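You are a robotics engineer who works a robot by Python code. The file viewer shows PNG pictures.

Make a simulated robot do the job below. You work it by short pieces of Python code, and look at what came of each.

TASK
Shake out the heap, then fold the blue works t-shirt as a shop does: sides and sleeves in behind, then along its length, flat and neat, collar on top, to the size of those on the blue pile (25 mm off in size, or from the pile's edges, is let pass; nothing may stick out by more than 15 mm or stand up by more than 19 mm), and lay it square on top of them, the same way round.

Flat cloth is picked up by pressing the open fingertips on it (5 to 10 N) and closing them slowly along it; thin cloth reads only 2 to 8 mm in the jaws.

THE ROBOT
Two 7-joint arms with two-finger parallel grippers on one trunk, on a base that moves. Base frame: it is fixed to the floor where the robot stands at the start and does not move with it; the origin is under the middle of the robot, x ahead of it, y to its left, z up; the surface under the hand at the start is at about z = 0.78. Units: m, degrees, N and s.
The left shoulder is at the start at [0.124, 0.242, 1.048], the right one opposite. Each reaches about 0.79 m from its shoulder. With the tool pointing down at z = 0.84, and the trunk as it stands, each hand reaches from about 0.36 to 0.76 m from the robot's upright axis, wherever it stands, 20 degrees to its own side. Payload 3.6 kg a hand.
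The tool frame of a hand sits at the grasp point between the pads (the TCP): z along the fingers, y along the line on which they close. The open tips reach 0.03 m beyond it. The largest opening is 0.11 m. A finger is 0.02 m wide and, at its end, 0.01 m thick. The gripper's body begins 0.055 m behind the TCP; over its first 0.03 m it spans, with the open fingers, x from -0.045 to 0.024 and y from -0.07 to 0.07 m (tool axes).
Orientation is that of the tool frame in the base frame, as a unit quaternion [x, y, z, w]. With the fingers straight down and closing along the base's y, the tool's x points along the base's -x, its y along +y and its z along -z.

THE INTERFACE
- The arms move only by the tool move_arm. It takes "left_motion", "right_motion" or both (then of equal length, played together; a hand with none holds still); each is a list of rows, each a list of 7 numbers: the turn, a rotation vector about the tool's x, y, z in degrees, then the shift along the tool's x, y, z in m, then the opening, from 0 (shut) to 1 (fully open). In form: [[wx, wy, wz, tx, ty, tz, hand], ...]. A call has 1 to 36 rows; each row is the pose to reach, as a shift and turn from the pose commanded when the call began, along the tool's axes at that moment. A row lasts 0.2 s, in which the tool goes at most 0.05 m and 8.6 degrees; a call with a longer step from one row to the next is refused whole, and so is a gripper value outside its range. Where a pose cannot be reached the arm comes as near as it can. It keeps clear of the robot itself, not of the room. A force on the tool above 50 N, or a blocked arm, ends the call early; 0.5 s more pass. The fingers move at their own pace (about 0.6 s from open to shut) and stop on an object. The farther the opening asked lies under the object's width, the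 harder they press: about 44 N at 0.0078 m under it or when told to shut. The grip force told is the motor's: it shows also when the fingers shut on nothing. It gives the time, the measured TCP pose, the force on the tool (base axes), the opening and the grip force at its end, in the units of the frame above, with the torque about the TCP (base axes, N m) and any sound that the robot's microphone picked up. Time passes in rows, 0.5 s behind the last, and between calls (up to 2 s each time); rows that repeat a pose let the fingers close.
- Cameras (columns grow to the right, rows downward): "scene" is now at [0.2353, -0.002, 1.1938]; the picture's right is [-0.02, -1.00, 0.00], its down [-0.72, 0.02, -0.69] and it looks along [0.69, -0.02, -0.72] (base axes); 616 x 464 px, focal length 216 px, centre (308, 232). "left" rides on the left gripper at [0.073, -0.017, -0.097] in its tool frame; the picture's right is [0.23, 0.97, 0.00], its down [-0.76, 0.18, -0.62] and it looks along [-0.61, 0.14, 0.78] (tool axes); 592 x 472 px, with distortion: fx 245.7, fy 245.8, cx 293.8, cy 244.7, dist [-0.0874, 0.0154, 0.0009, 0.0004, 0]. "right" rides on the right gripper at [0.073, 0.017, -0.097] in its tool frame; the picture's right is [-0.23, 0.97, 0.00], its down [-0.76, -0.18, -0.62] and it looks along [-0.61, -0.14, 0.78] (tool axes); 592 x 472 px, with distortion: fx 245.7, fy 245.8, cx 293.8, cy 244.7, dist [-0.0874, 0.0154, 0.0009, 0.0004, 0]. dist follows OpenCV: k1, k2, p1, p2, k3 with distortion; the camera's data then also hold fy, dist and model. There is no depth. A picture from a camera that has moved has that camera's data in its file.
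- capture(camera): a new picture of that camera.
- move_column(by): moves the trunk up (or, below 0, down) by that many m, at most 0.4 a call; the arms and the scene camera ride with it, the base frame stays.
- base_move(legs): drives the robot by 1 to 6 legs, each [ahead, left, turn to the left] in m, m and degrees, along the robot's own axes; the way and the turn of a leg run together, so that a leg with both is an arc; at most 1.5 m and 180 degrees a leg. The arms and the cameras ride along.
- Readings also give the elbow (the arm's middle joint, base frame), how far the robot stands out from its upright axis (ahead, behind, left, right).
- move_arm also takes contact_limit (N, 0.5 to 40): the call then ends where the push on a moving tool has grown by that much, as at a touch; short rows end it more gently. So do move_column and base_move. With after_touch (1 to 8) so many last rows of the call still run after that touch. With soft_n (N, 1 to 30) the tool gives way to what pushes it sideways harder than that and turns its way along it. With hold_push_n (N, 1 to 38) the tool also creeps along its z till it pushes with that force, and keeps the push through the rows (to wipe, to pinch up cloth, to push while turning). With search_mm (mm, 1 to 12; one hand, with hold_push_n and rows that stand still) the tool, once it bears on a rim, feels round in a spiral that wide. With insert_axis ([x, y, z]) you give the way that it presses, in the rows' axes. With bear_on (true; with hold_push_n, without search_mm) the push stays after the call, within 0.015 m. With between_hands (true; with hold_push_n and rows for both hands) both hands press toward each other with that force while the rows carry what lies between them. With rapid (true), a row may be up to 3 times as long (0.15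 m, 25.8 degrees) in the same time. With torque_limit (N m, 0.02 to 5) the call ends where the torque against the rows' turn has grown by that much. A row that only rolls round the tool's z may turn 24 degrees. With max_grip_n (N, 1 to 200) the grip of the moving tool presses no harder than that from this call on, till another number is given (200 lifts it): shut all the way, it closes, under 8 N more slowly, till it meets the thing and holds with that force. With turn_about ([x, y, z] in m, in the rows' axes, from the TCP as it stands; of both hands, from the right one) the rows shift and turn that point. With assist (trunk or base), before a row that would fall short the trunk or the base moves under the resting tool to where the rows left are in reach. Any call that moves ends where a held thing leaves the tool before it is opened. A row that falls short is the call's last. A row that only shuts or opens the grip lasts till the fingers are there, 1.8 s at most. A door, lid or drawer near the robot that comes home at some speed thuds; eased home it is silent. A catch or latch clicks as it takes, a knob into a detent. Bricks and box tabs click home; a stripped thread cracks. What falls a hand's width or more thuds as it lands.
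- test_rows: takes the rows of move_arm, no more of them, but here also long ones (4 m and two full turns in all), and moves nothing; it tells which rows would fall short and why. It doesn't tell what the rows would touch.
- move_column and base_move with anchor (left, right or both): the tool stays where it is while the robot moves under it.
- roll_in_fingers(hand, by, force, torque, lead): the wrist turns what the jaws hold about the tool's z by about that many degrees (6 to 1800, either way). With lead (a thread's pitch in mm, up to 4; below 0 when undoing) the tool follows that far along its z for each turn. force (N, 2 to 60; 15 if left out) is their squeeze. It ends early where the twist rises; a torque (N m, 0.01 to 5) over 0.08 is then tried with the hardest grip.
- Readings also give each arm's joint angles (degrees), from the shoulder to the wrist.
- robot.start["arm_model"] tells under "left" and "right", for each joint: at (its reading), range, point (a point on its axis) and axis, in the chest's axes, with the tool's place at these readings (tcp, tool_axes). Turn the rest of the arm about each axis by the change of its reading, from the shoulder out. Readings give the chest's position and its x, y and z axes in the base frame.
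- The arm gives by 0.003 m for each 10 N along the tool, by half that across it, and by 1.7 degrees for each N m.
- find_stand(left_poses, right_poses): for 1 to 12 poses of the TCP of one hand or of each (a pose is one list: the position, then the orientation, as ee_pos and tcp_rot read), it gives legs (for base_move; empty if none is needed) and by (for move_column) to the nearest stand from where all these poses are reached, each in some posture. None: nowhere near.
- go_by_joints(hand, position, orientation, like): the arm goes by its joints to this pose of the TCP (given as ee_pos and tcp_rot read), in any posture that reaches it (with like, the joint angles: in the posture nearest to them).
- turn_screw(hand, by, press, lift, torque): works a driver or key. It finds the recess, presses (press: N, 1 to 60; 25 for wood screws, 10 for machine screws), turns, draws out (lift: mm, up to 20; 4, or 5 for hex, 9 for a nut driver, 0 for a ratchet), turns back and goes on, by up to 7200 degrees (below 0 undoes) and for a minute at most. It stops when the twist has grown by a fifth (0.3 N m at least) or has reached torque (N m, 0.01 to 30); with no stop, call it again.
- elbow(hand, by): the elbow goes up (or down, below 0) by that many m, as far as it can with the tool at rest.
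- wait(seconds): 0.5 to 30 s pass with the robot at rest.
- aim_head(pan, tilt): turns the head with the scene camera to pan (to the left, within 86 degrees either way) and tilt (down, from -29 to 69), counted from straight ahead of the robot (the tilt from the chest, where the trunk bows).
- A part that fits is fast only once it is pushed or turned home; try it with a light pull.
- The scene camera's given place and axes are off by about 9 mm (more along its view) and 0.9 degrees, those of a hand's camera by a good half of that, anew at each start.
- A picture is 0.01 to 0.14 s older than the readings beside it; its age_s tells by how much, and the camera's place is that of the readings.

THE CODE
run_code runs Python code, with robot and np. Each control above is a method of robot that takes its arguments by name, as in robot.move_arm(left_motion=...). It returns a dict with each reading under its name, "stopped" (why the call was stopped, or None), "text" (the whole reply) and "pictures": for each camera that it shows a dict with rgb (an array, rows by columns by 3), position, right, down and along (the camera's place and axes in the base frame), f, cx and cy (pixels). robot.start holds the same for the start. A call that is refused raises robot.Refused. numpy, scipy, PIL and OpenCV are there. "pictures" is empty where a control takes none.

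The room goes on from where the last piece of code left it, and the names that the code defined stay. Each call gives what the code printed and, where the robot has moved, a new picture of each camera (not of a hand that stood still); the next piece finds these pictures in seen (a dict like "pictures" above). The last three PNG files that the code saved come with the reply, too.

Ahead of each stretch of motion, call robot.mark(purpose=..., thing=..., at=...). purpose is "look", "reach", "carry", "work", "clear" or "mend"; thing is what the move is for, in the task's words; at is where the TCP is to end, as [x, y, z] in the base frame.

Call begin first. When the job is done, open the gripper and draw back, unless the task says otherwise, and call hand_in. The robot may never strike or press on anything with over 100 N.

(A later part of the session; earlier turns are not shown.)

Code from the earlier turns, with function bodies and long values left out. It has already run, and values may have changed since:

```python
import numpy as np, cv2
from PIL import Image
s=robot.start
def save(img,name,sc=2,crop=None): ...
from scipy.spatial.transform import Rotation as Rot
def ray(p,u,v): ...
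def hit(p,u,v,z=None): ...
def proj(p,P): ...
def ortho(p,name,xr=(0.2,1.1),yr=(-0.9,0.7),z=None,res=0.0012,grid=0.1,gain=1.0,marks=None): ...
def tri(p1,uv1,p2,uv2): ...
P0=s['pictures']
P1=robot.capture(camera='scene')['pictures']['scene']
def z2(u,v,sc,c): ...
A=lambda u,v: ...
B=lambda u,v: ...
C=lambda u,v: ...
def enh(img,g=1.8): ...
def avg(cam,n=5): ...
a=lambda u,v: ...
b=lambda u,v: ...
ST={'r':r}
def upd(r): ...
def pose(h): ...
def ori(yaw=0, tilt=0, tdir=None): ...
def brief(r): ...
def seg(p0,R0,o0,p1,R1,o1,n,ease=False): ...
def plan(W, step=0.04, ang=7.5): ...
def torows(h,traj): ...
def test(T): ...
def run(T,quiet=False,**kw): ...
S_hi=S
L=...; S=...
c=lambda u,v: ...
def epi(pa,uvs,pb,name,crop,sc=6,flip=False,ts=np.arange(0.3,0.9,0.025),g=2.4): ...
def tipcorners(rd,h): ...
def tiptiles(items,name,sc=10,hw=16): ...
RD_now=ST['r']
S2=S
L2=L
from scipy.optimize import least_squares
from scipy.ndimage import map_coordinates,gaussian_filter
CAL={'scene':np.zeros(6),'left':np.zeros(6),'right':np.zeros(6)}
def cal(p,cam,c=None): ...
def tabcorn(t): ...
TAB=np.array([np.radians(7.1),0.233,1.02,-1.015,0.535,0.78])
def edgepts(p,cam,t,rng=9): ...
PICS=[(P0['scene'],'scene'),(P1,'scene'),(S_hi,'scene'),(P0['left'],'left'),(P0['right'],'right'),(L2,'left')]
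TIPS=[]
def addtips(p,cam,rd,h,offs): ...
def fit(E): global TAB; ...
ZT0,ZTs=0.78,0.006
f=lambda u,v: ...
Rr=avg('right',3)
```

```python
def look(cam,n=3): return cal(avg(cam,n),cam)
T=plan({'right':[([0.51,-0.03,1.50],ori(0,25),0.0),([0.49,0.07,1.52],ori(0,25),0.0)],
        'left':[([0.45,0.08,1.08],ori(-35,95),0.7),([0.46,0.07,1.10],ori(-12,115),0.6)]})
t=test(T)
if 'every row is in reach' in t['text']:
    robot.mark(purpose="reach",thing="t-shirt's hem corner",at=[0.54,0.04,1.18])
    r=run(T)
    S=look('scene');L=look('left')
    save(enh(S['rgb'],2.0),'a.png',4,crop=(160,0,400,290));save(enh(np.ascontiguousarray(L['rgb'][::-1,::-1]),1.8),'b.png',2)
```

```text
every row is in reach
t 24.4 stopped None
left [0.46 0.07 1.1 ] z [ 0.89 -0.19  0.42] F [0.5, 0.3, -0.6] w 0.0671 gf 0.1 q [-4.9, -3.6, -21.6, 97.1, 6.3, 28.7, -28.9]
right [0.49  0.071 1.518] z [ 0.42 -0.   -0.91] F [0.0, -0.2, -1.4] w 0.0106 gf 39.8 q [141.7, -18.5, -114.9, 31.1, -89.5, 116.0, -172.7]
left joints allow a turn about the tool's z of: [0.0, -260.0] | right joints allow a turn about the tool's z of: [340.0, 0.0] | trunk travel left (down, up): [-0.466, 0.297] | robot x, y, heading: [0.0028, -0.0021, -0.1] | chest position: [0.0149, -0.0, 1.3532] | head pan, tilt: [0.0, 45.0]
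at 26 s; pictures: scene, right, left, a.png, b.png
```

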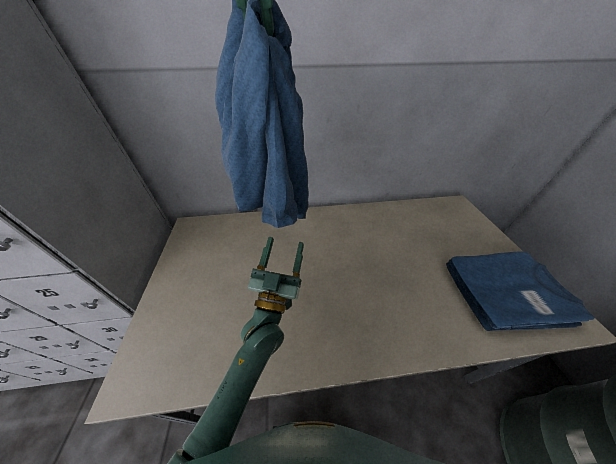

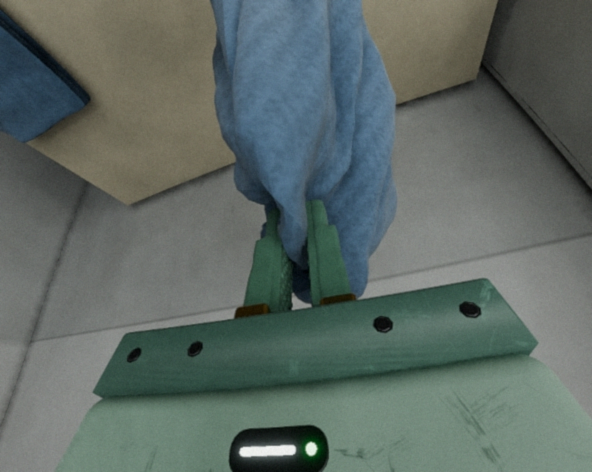

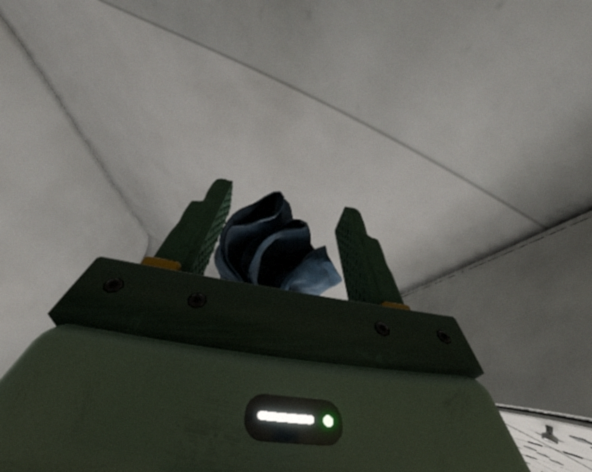

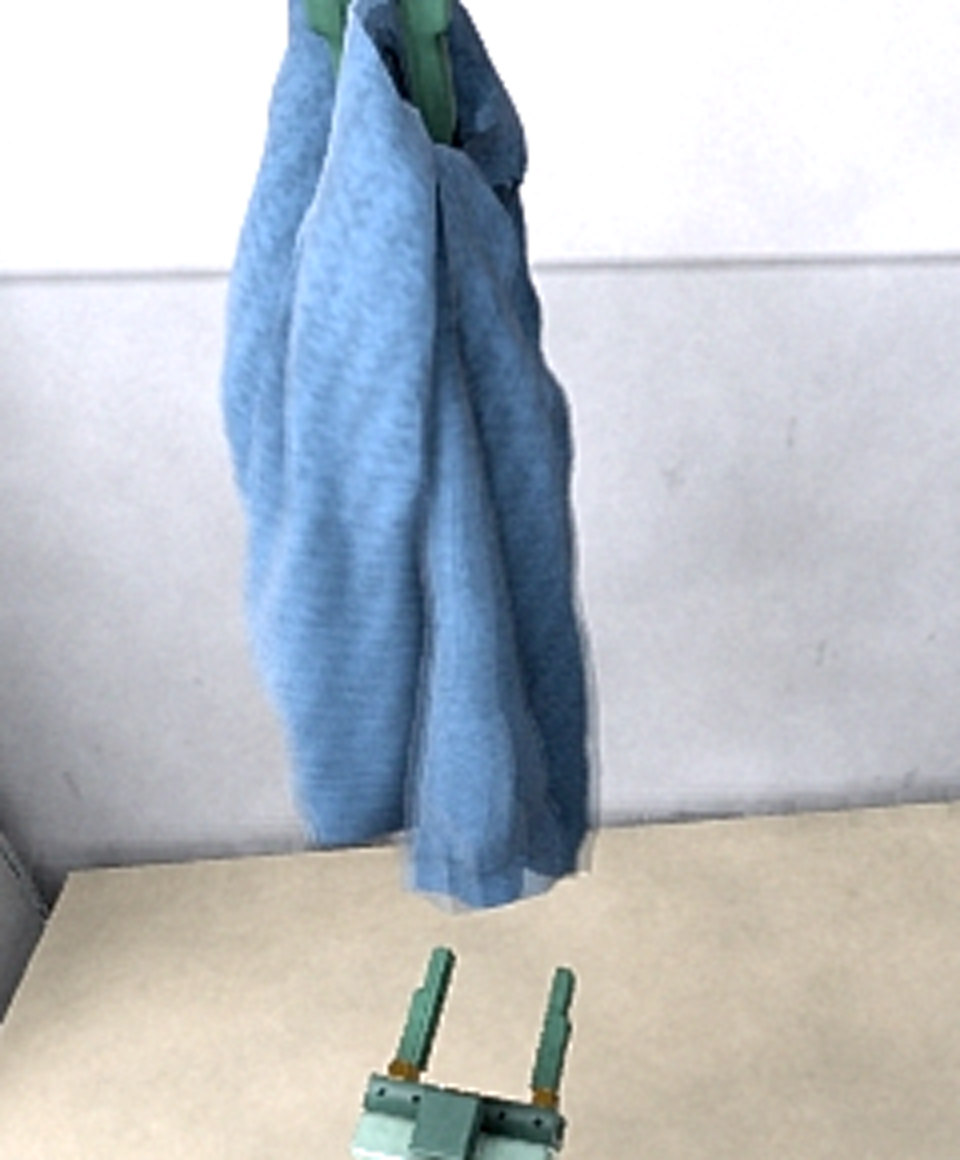

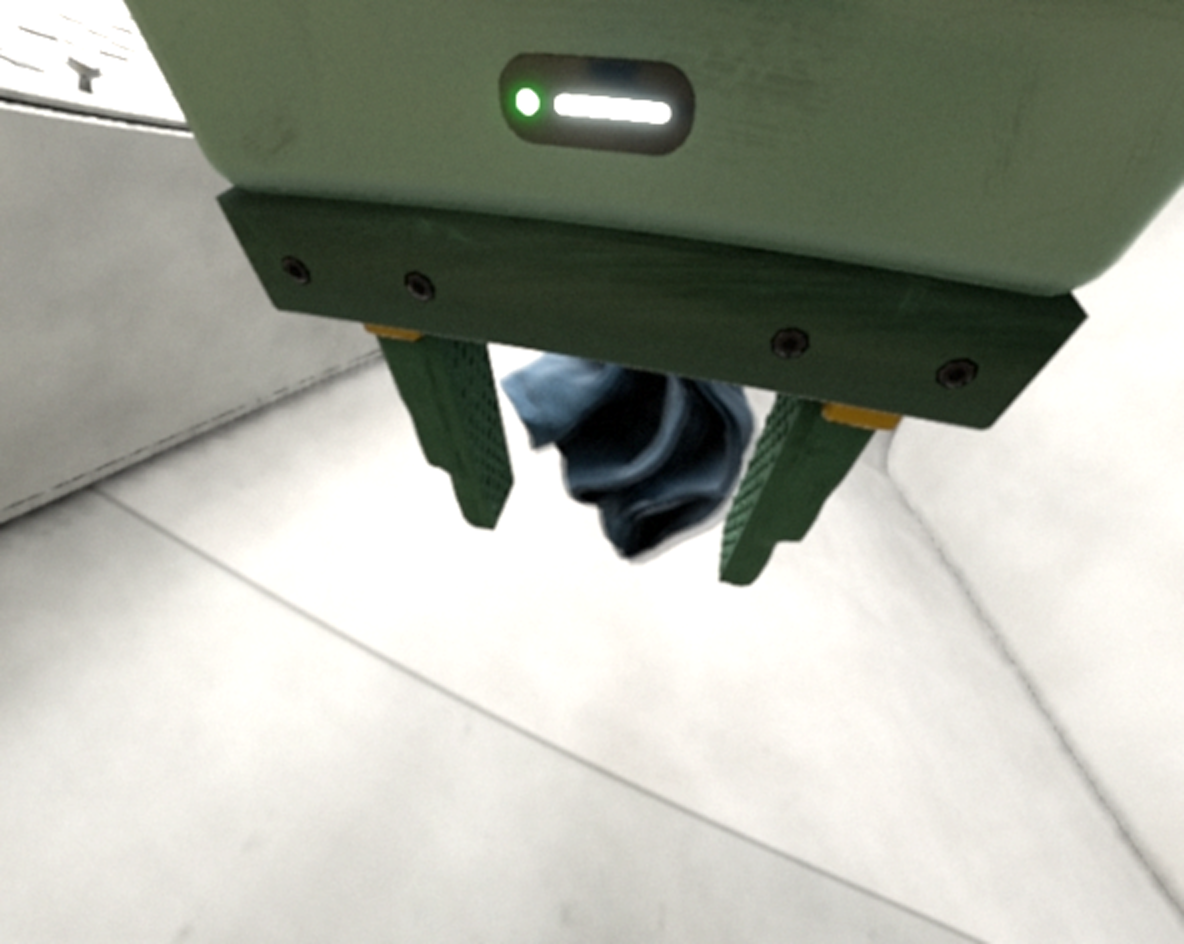

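```python
S=look('scene');L=look('left')
save(enh(S['rgb'],2.0),'a.png',8,crop=(215,150,335,260));save(enh(np.ascontiguousarray(L['rgb'][::-1,::-1]),3.5),'b.png',7,crop=(592-360,472-305,592-200,472-180))
```

```text
at 27 s; pictures: a.png, b.png
```

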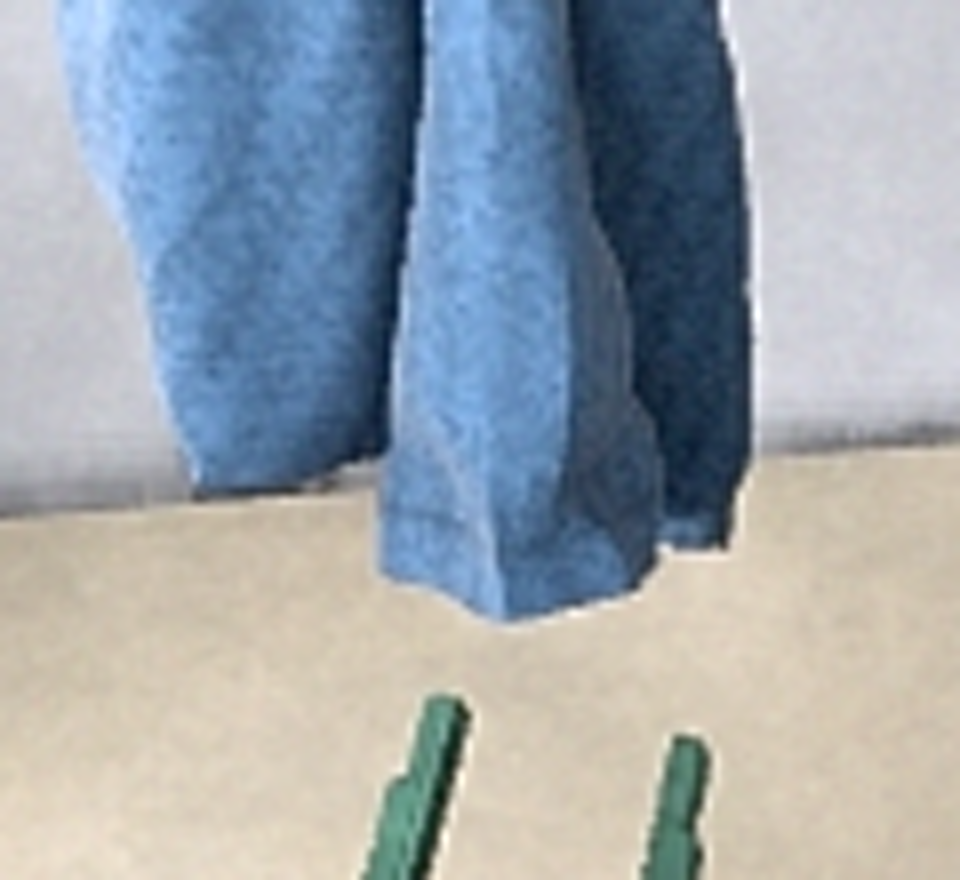

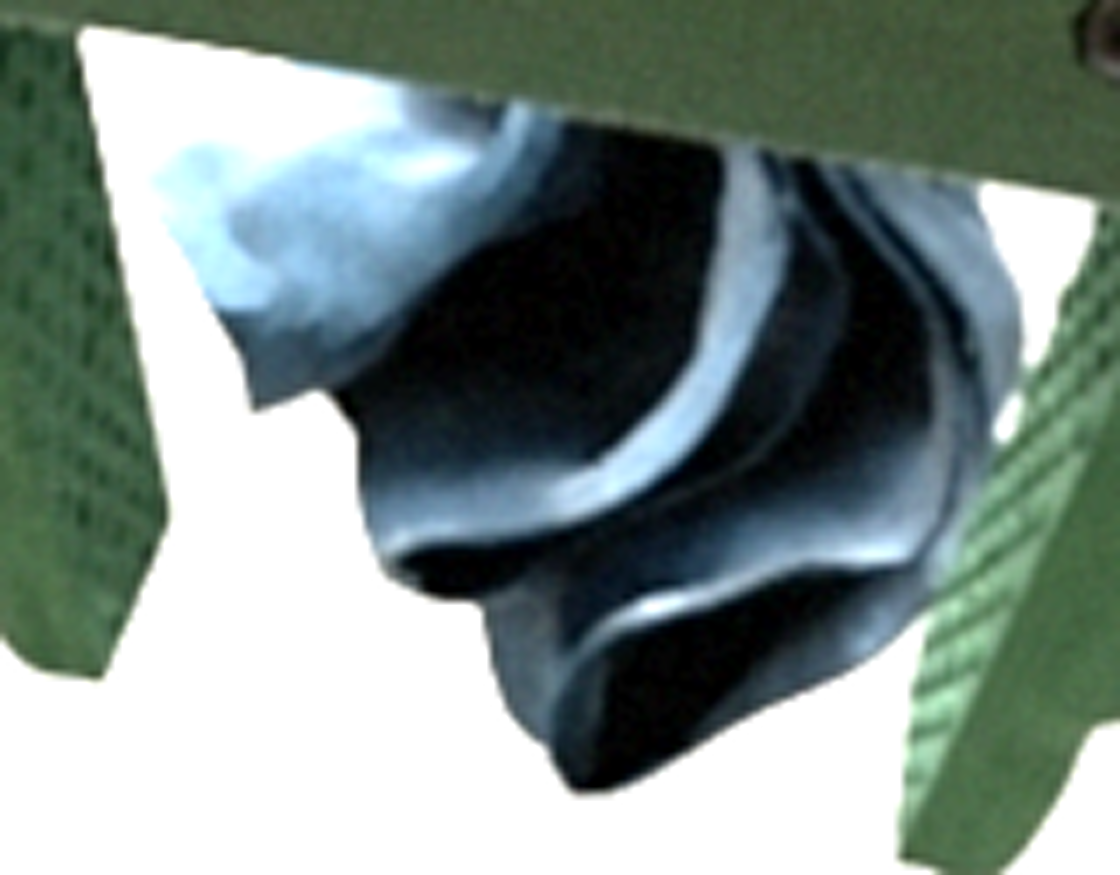

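```python
g=lambda u,v:(360-(u+.5)/7-.5,305-(v+.5)/7-.5)
Lc=dict(cal(L2,'left'));Lc['position']=Lc['position']+pose('right')[0]-np.array(RD_now['right_ee_pos'])
print('outer',tri(L,g(585,790),Lc,f(282,680)))
print('inner',tri(L,g(388,570),Lc,f(245,568)))
print('outer bend',tri(L,g(925,570),Lc,f(570,635)), tri(L,g(925,570),S,z2(728,548,8,(215,150))))
print('blob',tri(L,g(255,408),Lc,f(355,395)),tri(L,g(230,310),S,z2(200,490,8,(215,150))))
for q in[(585,790),(388,570),(925,570)]:
    d=ray(L,*g(*q))[0];print(q,[(L['position']+d*(z-L['position'][2])/d[2]).round(3).tolist() for z in(1.16,1.18,1.2,1.22)])
```

```text
outer (array([0.53470866, 0.04576112, 1.16769146]), np.float64(0.0034133908132566227))
inner (array([0.52569488, 0.07809413, 1.18890793]), np.float64(0.010423080379372712))
outer bend (array([0.49201044, 0.01291378, 1.18928253]), np.float64(0.016539084812588003)) (array([0.49431537, 0.01625253, 1.178738  ]), np.float64(0.006121571464711607))
blob (array([0.5089604 , 0.0968    , 1.21656018]), np.float64(0.04478271041391524)) (array([0.5000278 , 0.13695064, 1.20154776]), np.float64(0.046259879085671994))
(585, 790) [[0.53, 0.048, 1.16], [0.546, 0.045, 1.18], [0.562, 0.043, 1.2], [0.577, 0.04, 1.22]]
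(388, 570) [[0.511, 0.08, 1.16], [0.525, 0.081, 1.18], [0.538, 0.082, 1.2], [0.551, 0.083, 1.22]]
(925, 570) [[0.485, 0.024, 1.16], [0.495, 0.019, 1.18], [0.505, 0.014, 1.2], [0.516, 0.008, 1.22]]
at 27 s; pictures: none, as the robot has not moved
```

```python
Rg=ori(15,135);zg=Rg.as_matrix()[:,2];G=np.array([0.519,0.034,1.182])
T=plan({'left':[(G-0.055*zg,Rg,0.34)]})
t=test(plan({'left':[(G-0.055*zg,Rg,0.34),(G,Rg,0.34)]}))
if 'every row is in reach' in t['text']:
    r=run(T)
    Lp=L;L=look('left');S=look('scene')
    def flipsave(L,name,g=3.0,sc=7,crop=(200,150,360,305),pts=None):
        im=cv2.resize(enh(L['rgb'],g)[crop[1]:crop[3],crop[0]:crop[2]],None,fx=sc,fy=sc,interpolation=cv2.INTER_CUBIC)
        if pts is not None:
            for w in (proj(L,pts)-crop[:2]+.5)*sc: cv2.circle(im,(int(w[0]),int(w[1])),4,(255,0,0),-1)
        Image.fromarray(np.ascontiguousarray(im[::-1,::-1])).save(name)
    flipsave(L,'b.png',pts=np.array([G+Rg.apply([0,y,z]) for y in(-.019,.019) for z in(0,.03)]))
```

```text
every row is in reach
t 31.0 stopped None
left [0.482 0.024 1.143] z [0.68 0.19 0.71] F [0.9, 0.3, -0.9] w 0.037 gf 0.0 q [19.4, -7.3, -44.4, 67.1, 21.0, 86.6, -88.1]
right [0.49  0.071 1.518] z [ 0.42 -0.   -0.91] F [0.0, -0.1, -1.8] w 0.0106 gf 39.6 q [141.7, -18.4, -114.9, 31.2, -89.5, 115.9, -172.6]
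left joints allow a turn about the tool's z of: [0.0, -310.0] | trunk travel left (down, up): [-0.466, 0.297] | robot x, y, heading: [0.0028, -0.0021, -0.1] | chest position: [0.0151, 0.0002, 1.3535] | head pan, tilt: [0.0, 45.0]
at 32 s; pictures: scene, left, b.png
```

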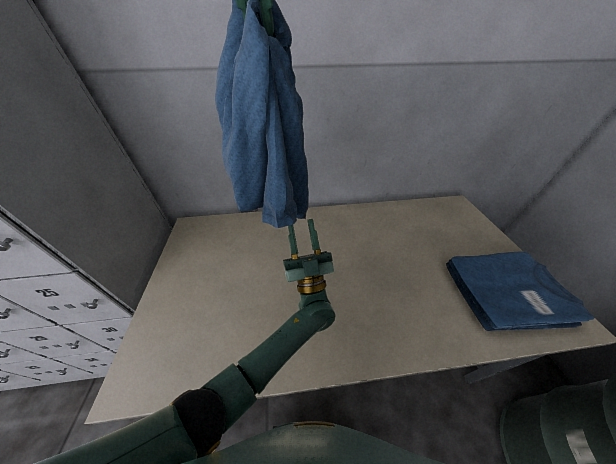

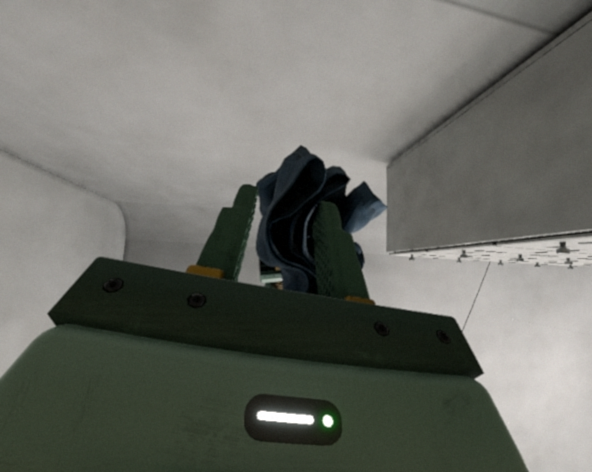

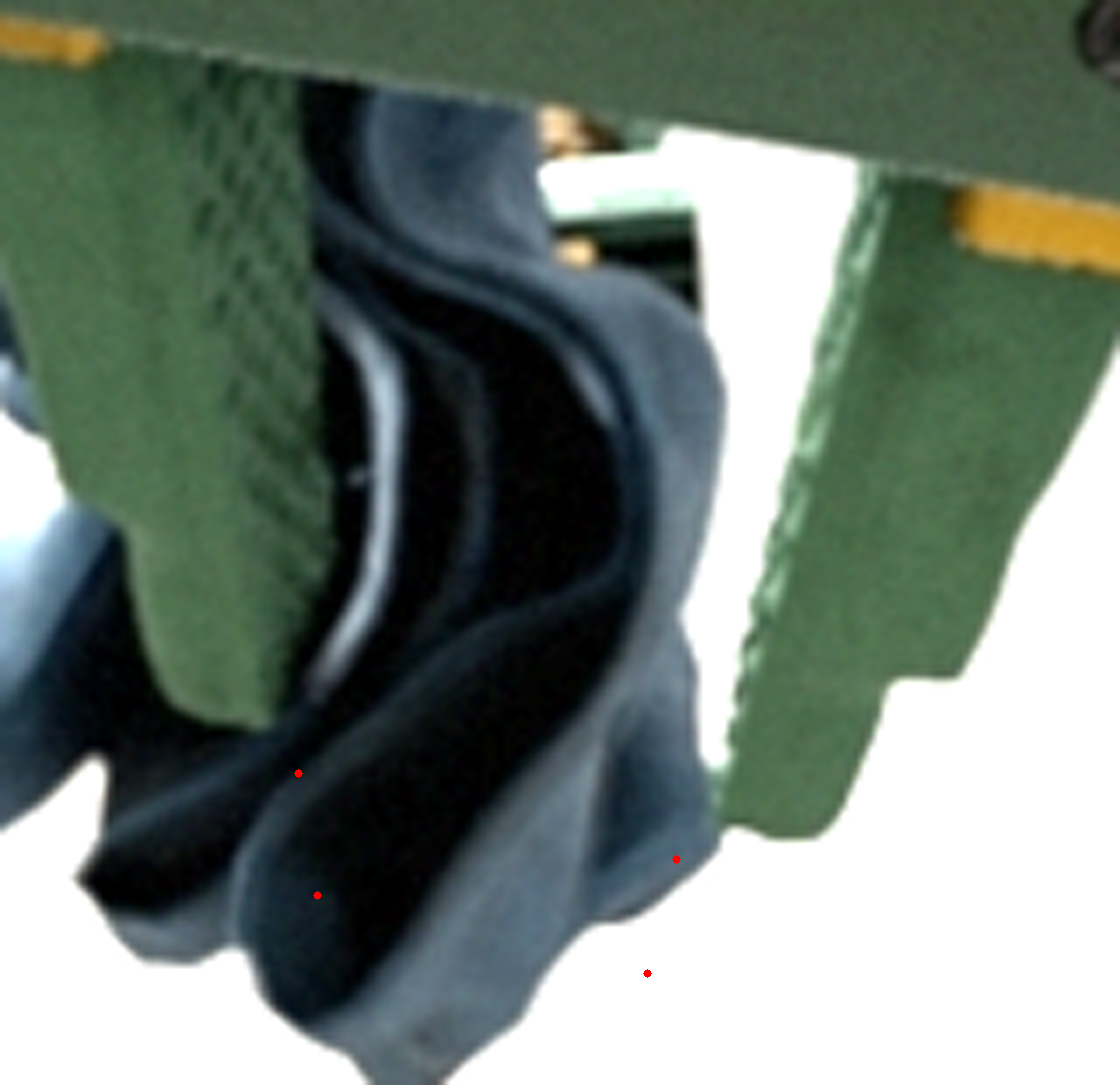

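```python
print('outer',tri(L,g(305,1020),Lp,g(585,790)))
print('inner',tri(L,g(82,882),Lp,g(388,570)))
print('bend',tri(L,g(635,570),Lp,g(925,570)))
print('loop left',tri(L,g(245,860),Lp,g(560,690)))
G=np.array([0.522,0.046,1.18]);Rg=ori(20,135)
flipsave(L,'b.png',crop=(200,140,360,295),pts=np.array([G+Rg.apply([0,y,z]) for y in(-.021,.021) for z in(-.02,0,.03)]))
```

```text
outer (array([0.53015367, 0.04764234, 1.16001743]), np.float64(0.0003982955736621921))
inner (array([0.52862364, 0.08059597, 1.18842411]), np.float64(0.0031716683136127043))
bend (array([0.49597977, 0.01798785, 1.18256226]), np.float64(0.001163607894382183))
loop left (array([0.51815578, 0.05411012, 1.16330755]), np.float64(0.004211787202108562))
at 32 s; pictures: b.png
```

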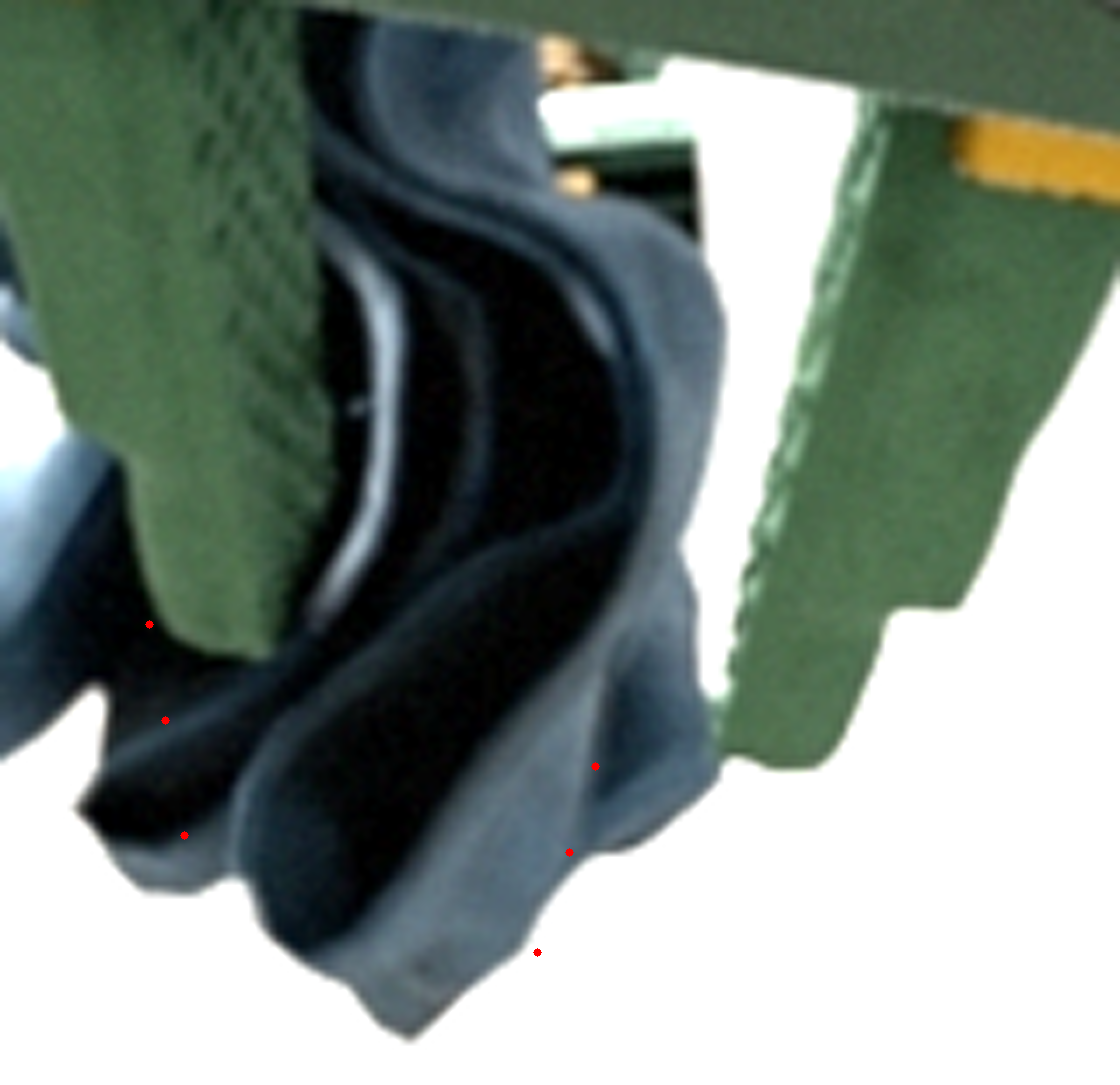

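```python
G=np.array([0.516,0.042,1.172]);Rg=ori(22,135);zg=Rg.as_matrix()[:,2]
T=plan({'left':[(G-0.04*zg-[0,0,0.01],Rg,0.38,2),(G,Rg,0.38,3),(None,None,0.0,3),(None,None,0.0,1)]})
t=test(T)
if 'every row is in reach' in t['text']:
    r=run(T);L=look('left');flipsave(L,'b.png',crop=(200,130,360,285))
```

```text
every row is in reach
t 36.0 stopped None
left [0.516 0.042 1.172] z [0.66 0.26 0.71] F [0.6, 0.4, -0.8] w 0.0027 gf 44.6 q [26.1, -6.9, -44.6, 65.4, 27.5, 88.7, -96.3]
right [0.49  0.071 1.518] z [ 0.42 -0.   -0.91] F [0.0, 0.2, -1.5] w 0.0106 gf 39.4 q [141.7, -18.4, -114.9, 31.1, -89.5, 116.0, -172.7]
left joints allow a turn about the tool's z of: [20.0, -310.0] | trunk travel left (down, up): [-0.466, 0.297] | robot x, y, heading: [0.0028, -0.0021, -0.1] | chest position: [0.0152, 0.0001, 1.3533] | head pan, tilt: [0.0, 45.0]
at 37 s; pictures: scene, left, b.png
```

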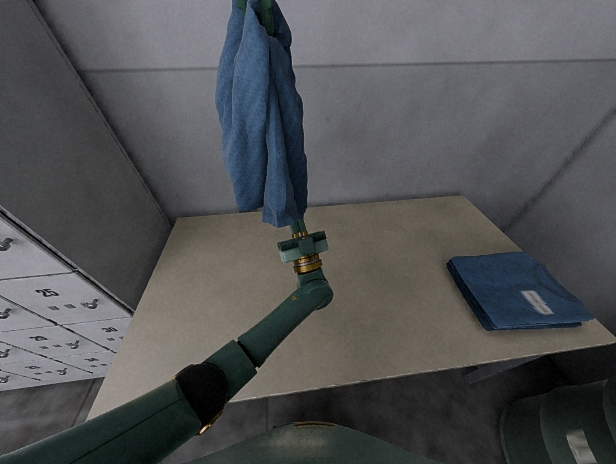

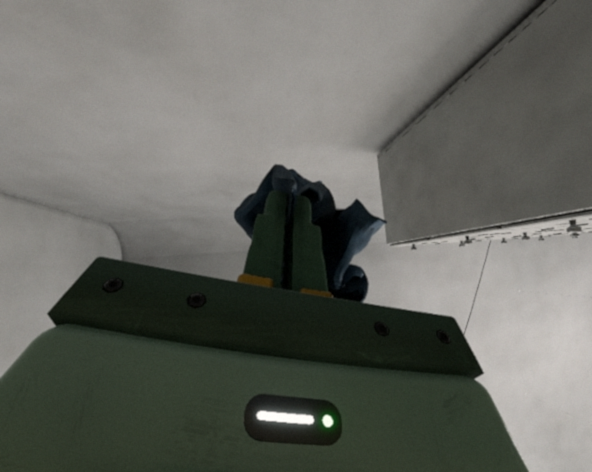

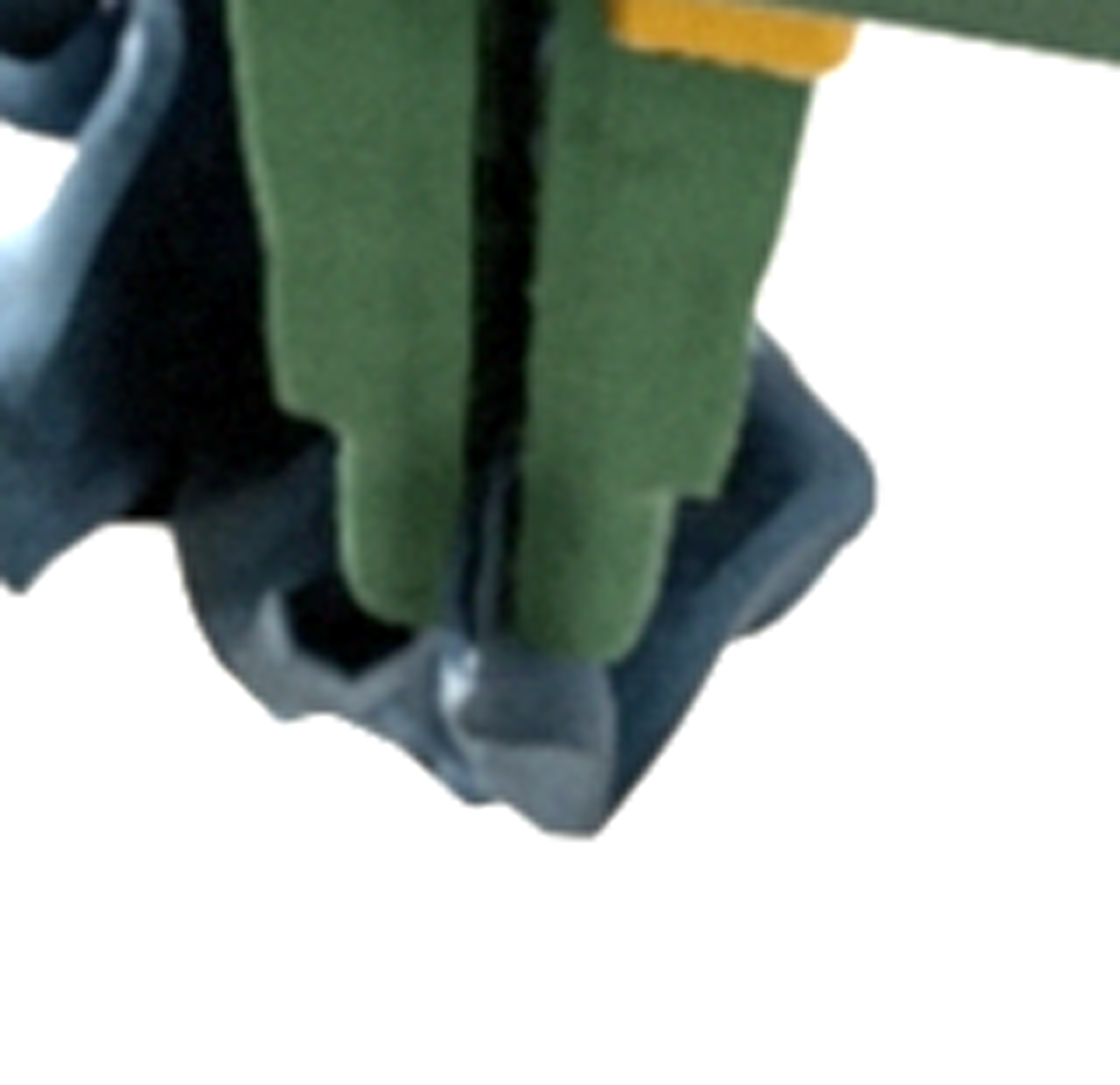

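```python
T=plan({'right':[([0.50,-0.16,1.40],ori(0,25),0.0),([0.50,-0.20,1.24],ori(0,20),0.0),([0.50,-0.205,1.23],None,0.8,3),([0.42,-0.30,1.27],ori(15,50),0.8)],
        'left':[([0.50,0.08,1.22],ori(0,110),0.0),([0.50,0.08,1.37],ori(-20,85),0.0),([0.50,0.08,1.39],None,0.0),([0.50,0.08,1.56],ori(-25,80),0.0)]})
t=test(T)
if 'every row is in reach' in t['text']:
    robot.mark(purpose="work",thing="blue works t-shirt: shake out, hang it by a hem corner",at=[0.50,0.08,1.56])
    r=run(T)
```

```text
left hand would fall short: row 16, 17, 18, 19, 20 (row 16: joint 5, 7 at its end (1 is at the shoulder); short by 0.009 m and 1.0 degrees; another posture of the arm reaches the last pose; with assist the robot looks for a place from which the rows are in reach)
at 37 s; pictures: scene
```

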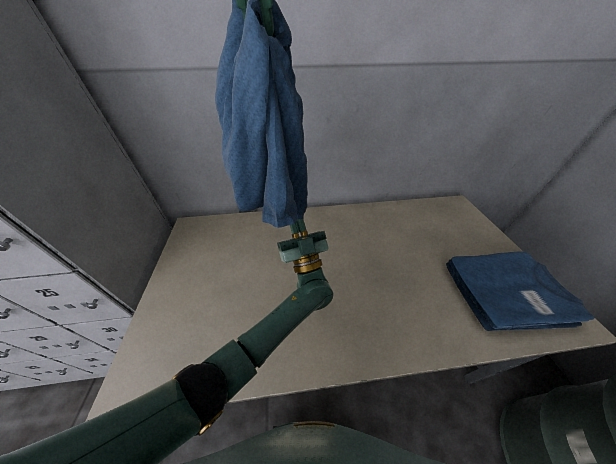

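```python
AM=s['arm_model']
def fk(h,q,full=False):
    m=AM[h];R=np.eye(3);t=np.zeros(3);pts=[];axs=[]
    for i in range(7):
        a=np.array(m['axis'][i]);a/=np.linalg.norm(a);p=np.array(m['point'][i])
        pts.append(R@p+t);axs.append(R@a)
        Ri=Rot.from_rotvec(a*np.radians(q[i]-m['at'][i])).as_matrix()
        t=R@(p-Ri@p)+t;R=R@Ri
    P=R@np.array(m['tcp'])+t;Rt=R@np.array(m['tool_axes']).T
    return (P,Rt,np.array(pts),np.array(axs)) if full else (P,Rt)
def chest(r=None):
    r=r or ST['r'];return np.array(r['chest position']),np.array(r['chest axes']).T
for h in('left','right'):
    P,Rt=fk(h,ST['r'][h+'_joint angles']);cp,cR=chest();print(h,cp+cR@P,pose(h)[0],np.degrees((Rot.from_matrix(cR@Rt).inv()*pose(h)[1]).magnitude()))
    print(np.round(np.array(AM[h]['point']),3).tolist(), fk(h,np.zeros(7),True)[2].round(3).tolist(),fk(h,np.zeros(7),True)[3].round(2).tolist(),fk(h,np.zeros(7))[0].round(3),fk(h,np.zeros(7))[1].round(2).tolist())
for y1,y2,y3,tl in[(20,20,10,80),(20,10,0,70),(0,-40,-50,90),(-30,-60,-60,90),(20,10,0,110),(10,-10,-20,120)]:
    T=plan({'left':[([0.50,0.08,1.22],ori(y1,110),0.0),([0.50,0.08,1.37],ori(y2,tl+5),0.0),([0.50,0.08,1.39],None,0.0),([0.50,0.08,1.56],ori(y3,tl),0.0)]})
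    print(y1,y2,y3,tl);test(T)
```

```text
left [0.51528478 0.04188126 1.17224835] [0.5156 0.0417 1.172 ] 0.11832751605615259
[[0.019, 0.174, 0.0], [0.019, 0.242, 0.0], [0.061, 0.317, 0.038], [0.175, 0.474, 0.14], [0.237, 0.423, 0.194], [0.334, 0.274, 0.277], [0.35, 0.274, 0.224]] [[0.019, 0.174, 0.0], [0.019, 0.242, 0.0], [0.019, 0.242, -0.094], [0.049, 0.242, -0.312], [0.019, 0.242, -0.404], [0.019, 0.242, -0.6], [0.019, 0.242, -0.655]] [[0.0, -1.0, -0.0], [1.0, -0.0, 0.0], [-0.0, -0.0, 1.0], [-0.0, -1.0, -0.0], [-0.0, -0.0, 1.0], [-0.0, -0.87, 0.5], [-0.0, -0.0, 1.0]] [ 0.02   0.242 -0.79 ] [[-1.0, 0.0, 0.0], [-0.0, 1.0, 0.0], [-0.0, 0.0, -1.0]]
right [0.48933686 0.07036547 1.51884711] [0.4898 0.0709 1.5183] 0.08056744564772077
[[0.019, -0.174, 0.0], [0.019, -0.242, 0.0], [0.068, -0.294, 0.061], [0.193, -0.393, 0.212], [0.236, -0.313, 0.245], [0.286, -0.125, 0.27], [0.302, -0.125, 0.218]] [[0.019, -0.174, 0.0], [0.019, -0.242, 0.0], [0.019, -0.242, -0.094], [0.049, -0.242, -0.312], [0.019, -0.242, -0.404], [0.02, -0.242, -0.6], [0.02, -0.242, -0.655]] [[0.0, -1.0, -0.0], [-1.0, 0.0, -0.0], [0.0, 0.0, -1.0], [-0.0, -1.0, -0.0], [0.0, 0.0, -1.0], [0.0, -0.87, -0.5], [0.0, 0.0, -1.0]] [ 0.02  -0.242 -0.79 ] [[-1.0, -0.0, 0.0], [-0.0, 1.0, 0.0], [-0.0, 0.0, -1.0]]
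20 20 10 80
left hand would fall short: row 8, 9, 14 (row 8: joint 6, 7 at its end (1 is at the shoulder); short by 0.038 m and 6.0 degrees; the last pose is in reach with the trunk moved by 0.05 m; with assist the robot looks for a place from which the rows are in reach)
20 10 0 70
left hand would fall short: row 14, 15 (row 14: the arm would meet the other arm; short by 0.034 m and 2.0 degrees; the last pose is in reach with the trunk moved by 0.1 m; with assist the robot looks for a place from which the rows are in reach)
0 -40 -50 90
every row is in reach
-30 -60 -60 90
every row is in reach
20 10 0 110
every row is in reach
10 -10 -20 120
every row is in reach
at 37 s; pictures: scene
```

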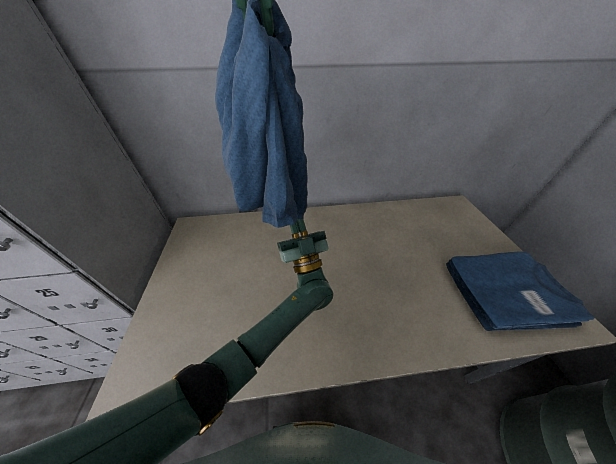

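```python
T=plan({'right':[([0.50,-0.16,1.40],ori(0,25),0.0),([0.50,-0.21,1.24],ori(0,20),0.0),([0.50,-0.215,1.23],None,0.8,3),([0.42,-0.32,1.25],ori(15,50),0.8)],
        'left':[([0.50,0.08,1.22],ori(-10,110),0.0),([0.50,0.07,1.37],ori(-45,92),0.0),([0.50,0.07,1.39],None,0.0),([0.50,0.08,1.60],ori(-50,90),0.0)]})
t=test(T)
def ok(t): return 'every row is in reach' in t['text']
if ok(t):
    robot.mark(purpose="work",thing="blue works t-shirt: shake out, hang it by a hem corner",at=[0.50,0.08,1.60])
    r=run(T)
```

```text
every row is in reach
t 42.4 stopped None
left [0.498 0.08  1.6  ] z [ 0.65 -0.76  0.01] F [0.3, 0.2, -1.6] w 0.0027 gf 44.1 q [154.0, 40.5, -125.2, 102.6, 165.2, -2.9, -30.0]
right [ 0.422 -0.32   1.252] z [ 0.74  0.2  -0.64] F [0.0, 0.0, -0.5] w 0.0875 gf 0.1 q [130.8, 89.2, -123.8, 137.5, -134.9, 61.5, -153.1]
left joints allow a turn about the tool's z of: [210.0, -200.0] | right joints allow a turn about the tool's z of: [320.0, -20.0] | trunk travel left (down, up): [-0.466, 0.297] | robot x, y, heading: [0.0028, -0.0021, -0.1] | chest position: [0.0152, 0.0, 1.3533] | head pan, tilt: [0.0, 45.0]
at 43 s; pictures: scene, right, left
```

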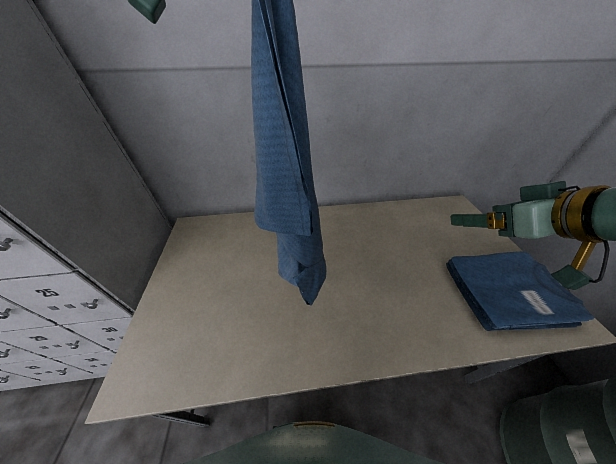

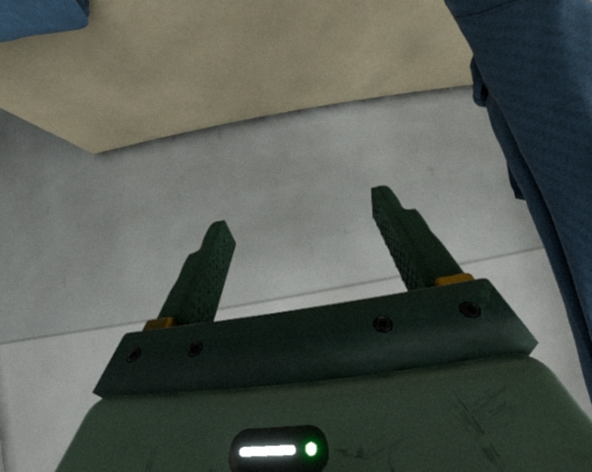

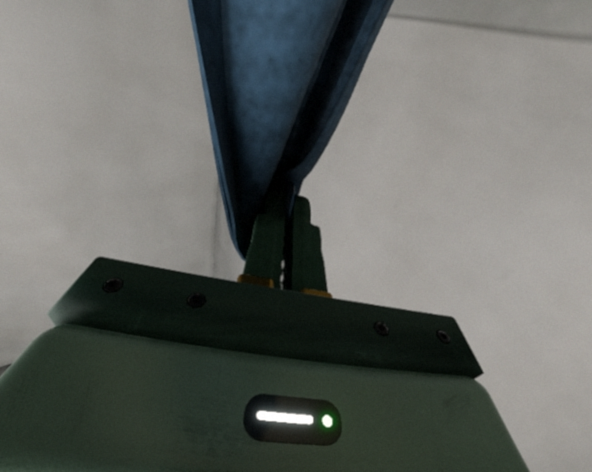

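```python
S=look('scene');Rr=look('right')
save(enh(S['rgb'],2.4),'a.png',4,crop=(210,0,380,320));save(enh(np.ascontiguousarray(Rr['rgb'][::-1,::-1]),2.8),'b.png',3,crop=(0,100,250,472))
```

```text
at 47 s; pictures: a.png, b.png
```

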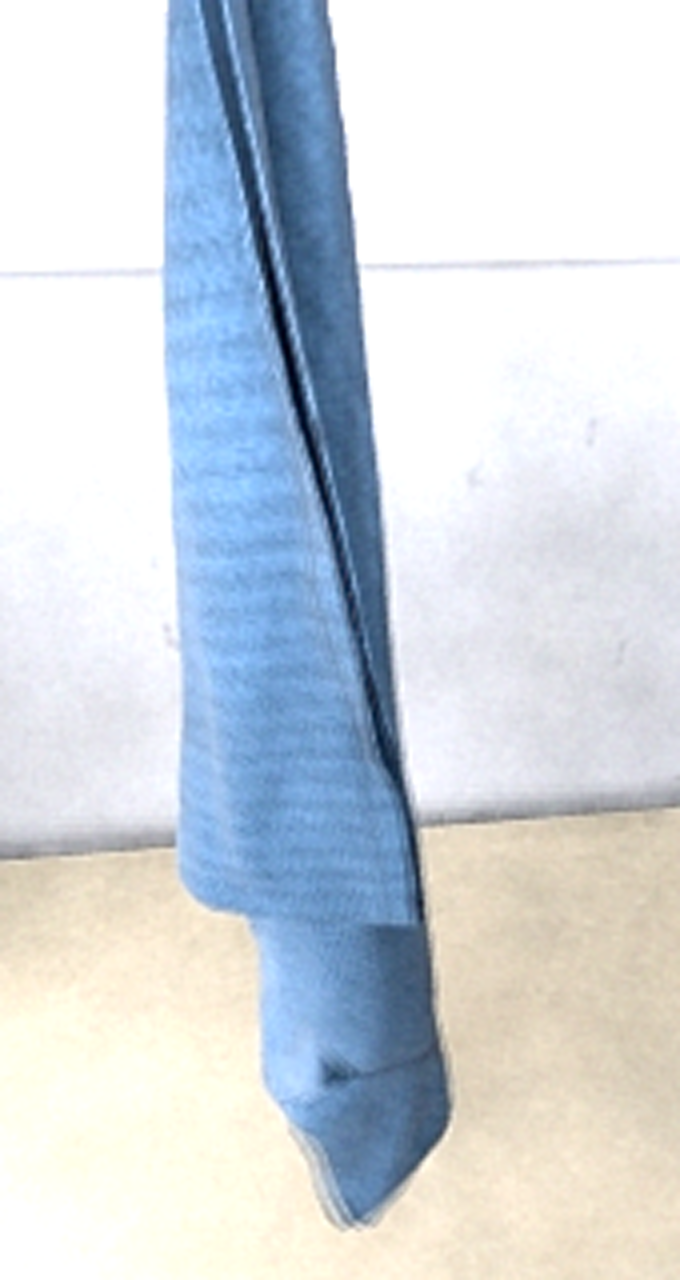

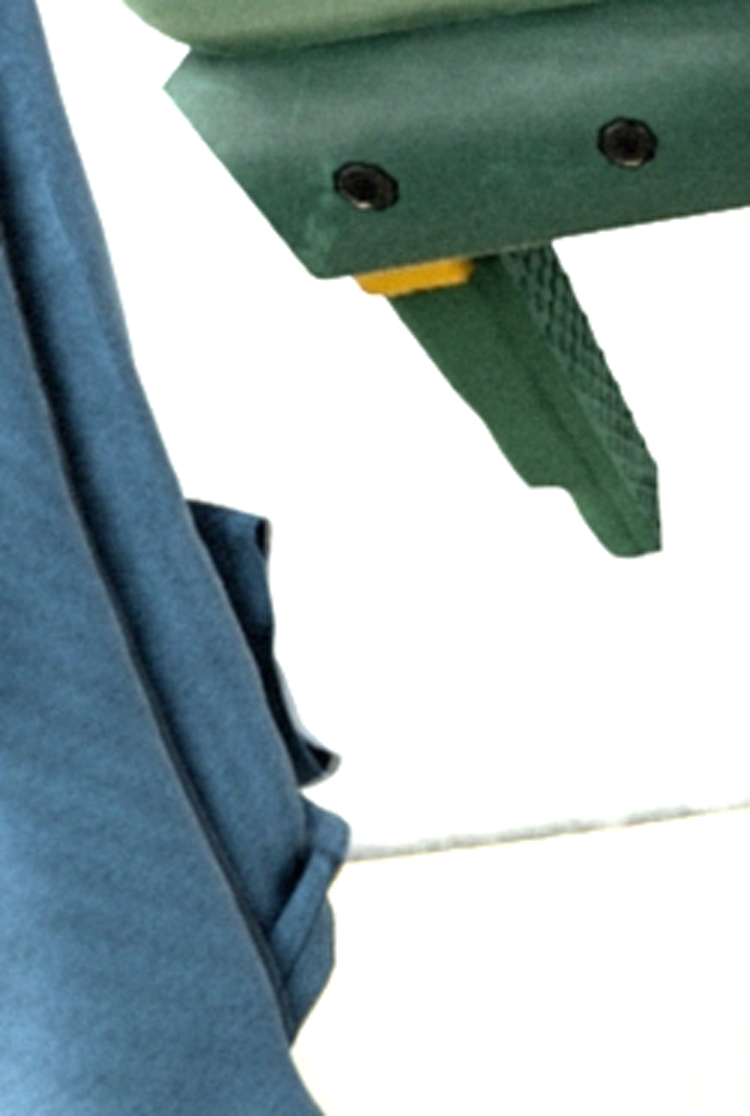

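```python
robot.mark(purpose="reach",thing="t-shirt's second hem corner",at=[0.45,0.0,1.18])
T=plan({'right':[([0.41,-0.13,1.19],ori(70,70),0.6)]})
t=test(T)
if ok(t):
    r=run(T);S=look('scene');Rr=look('right')
    save(enh(S['rgb'],2.4),'a.png',6,crop=(240,140,440,320));flipsave(Rr,'b.png',g=2.2,sc=3,crop=(100,0,500,320))
```

```text
every row is in reach
t 49.0 stopped None
left [0.498 0.081 1.6  ] z [ 0.65 -0.76  0.01] F [0.7, 0.1, -1.5] w 0.0027 gf 44.6 q [154.1, 40.5, -125.3, 102.7, 165.0, -2.9, -29.7]
right [ 0.41 -0.13  1.19] z [ 0.33  0.88 -0.34] F [0.1, -0.2, -0.6] w 0.0655 gf 0.0 q [117.7, 58.5, -141.4, 124.3, -126.9, -15.7, -144.5]
right joints allow a turn about the tool's z of: [320.0, -60.0] | trunk travel left (down, up): [-0.466, 0.297] | robot x, y, heading: [0.0028, -0.0021, -0.1] | chest position: [0.0153, -0.0001, 1.353] | head pan, tilt: [0.0, 45.0]
at 50 s; pictures: scene, right, a.png, b.png
```

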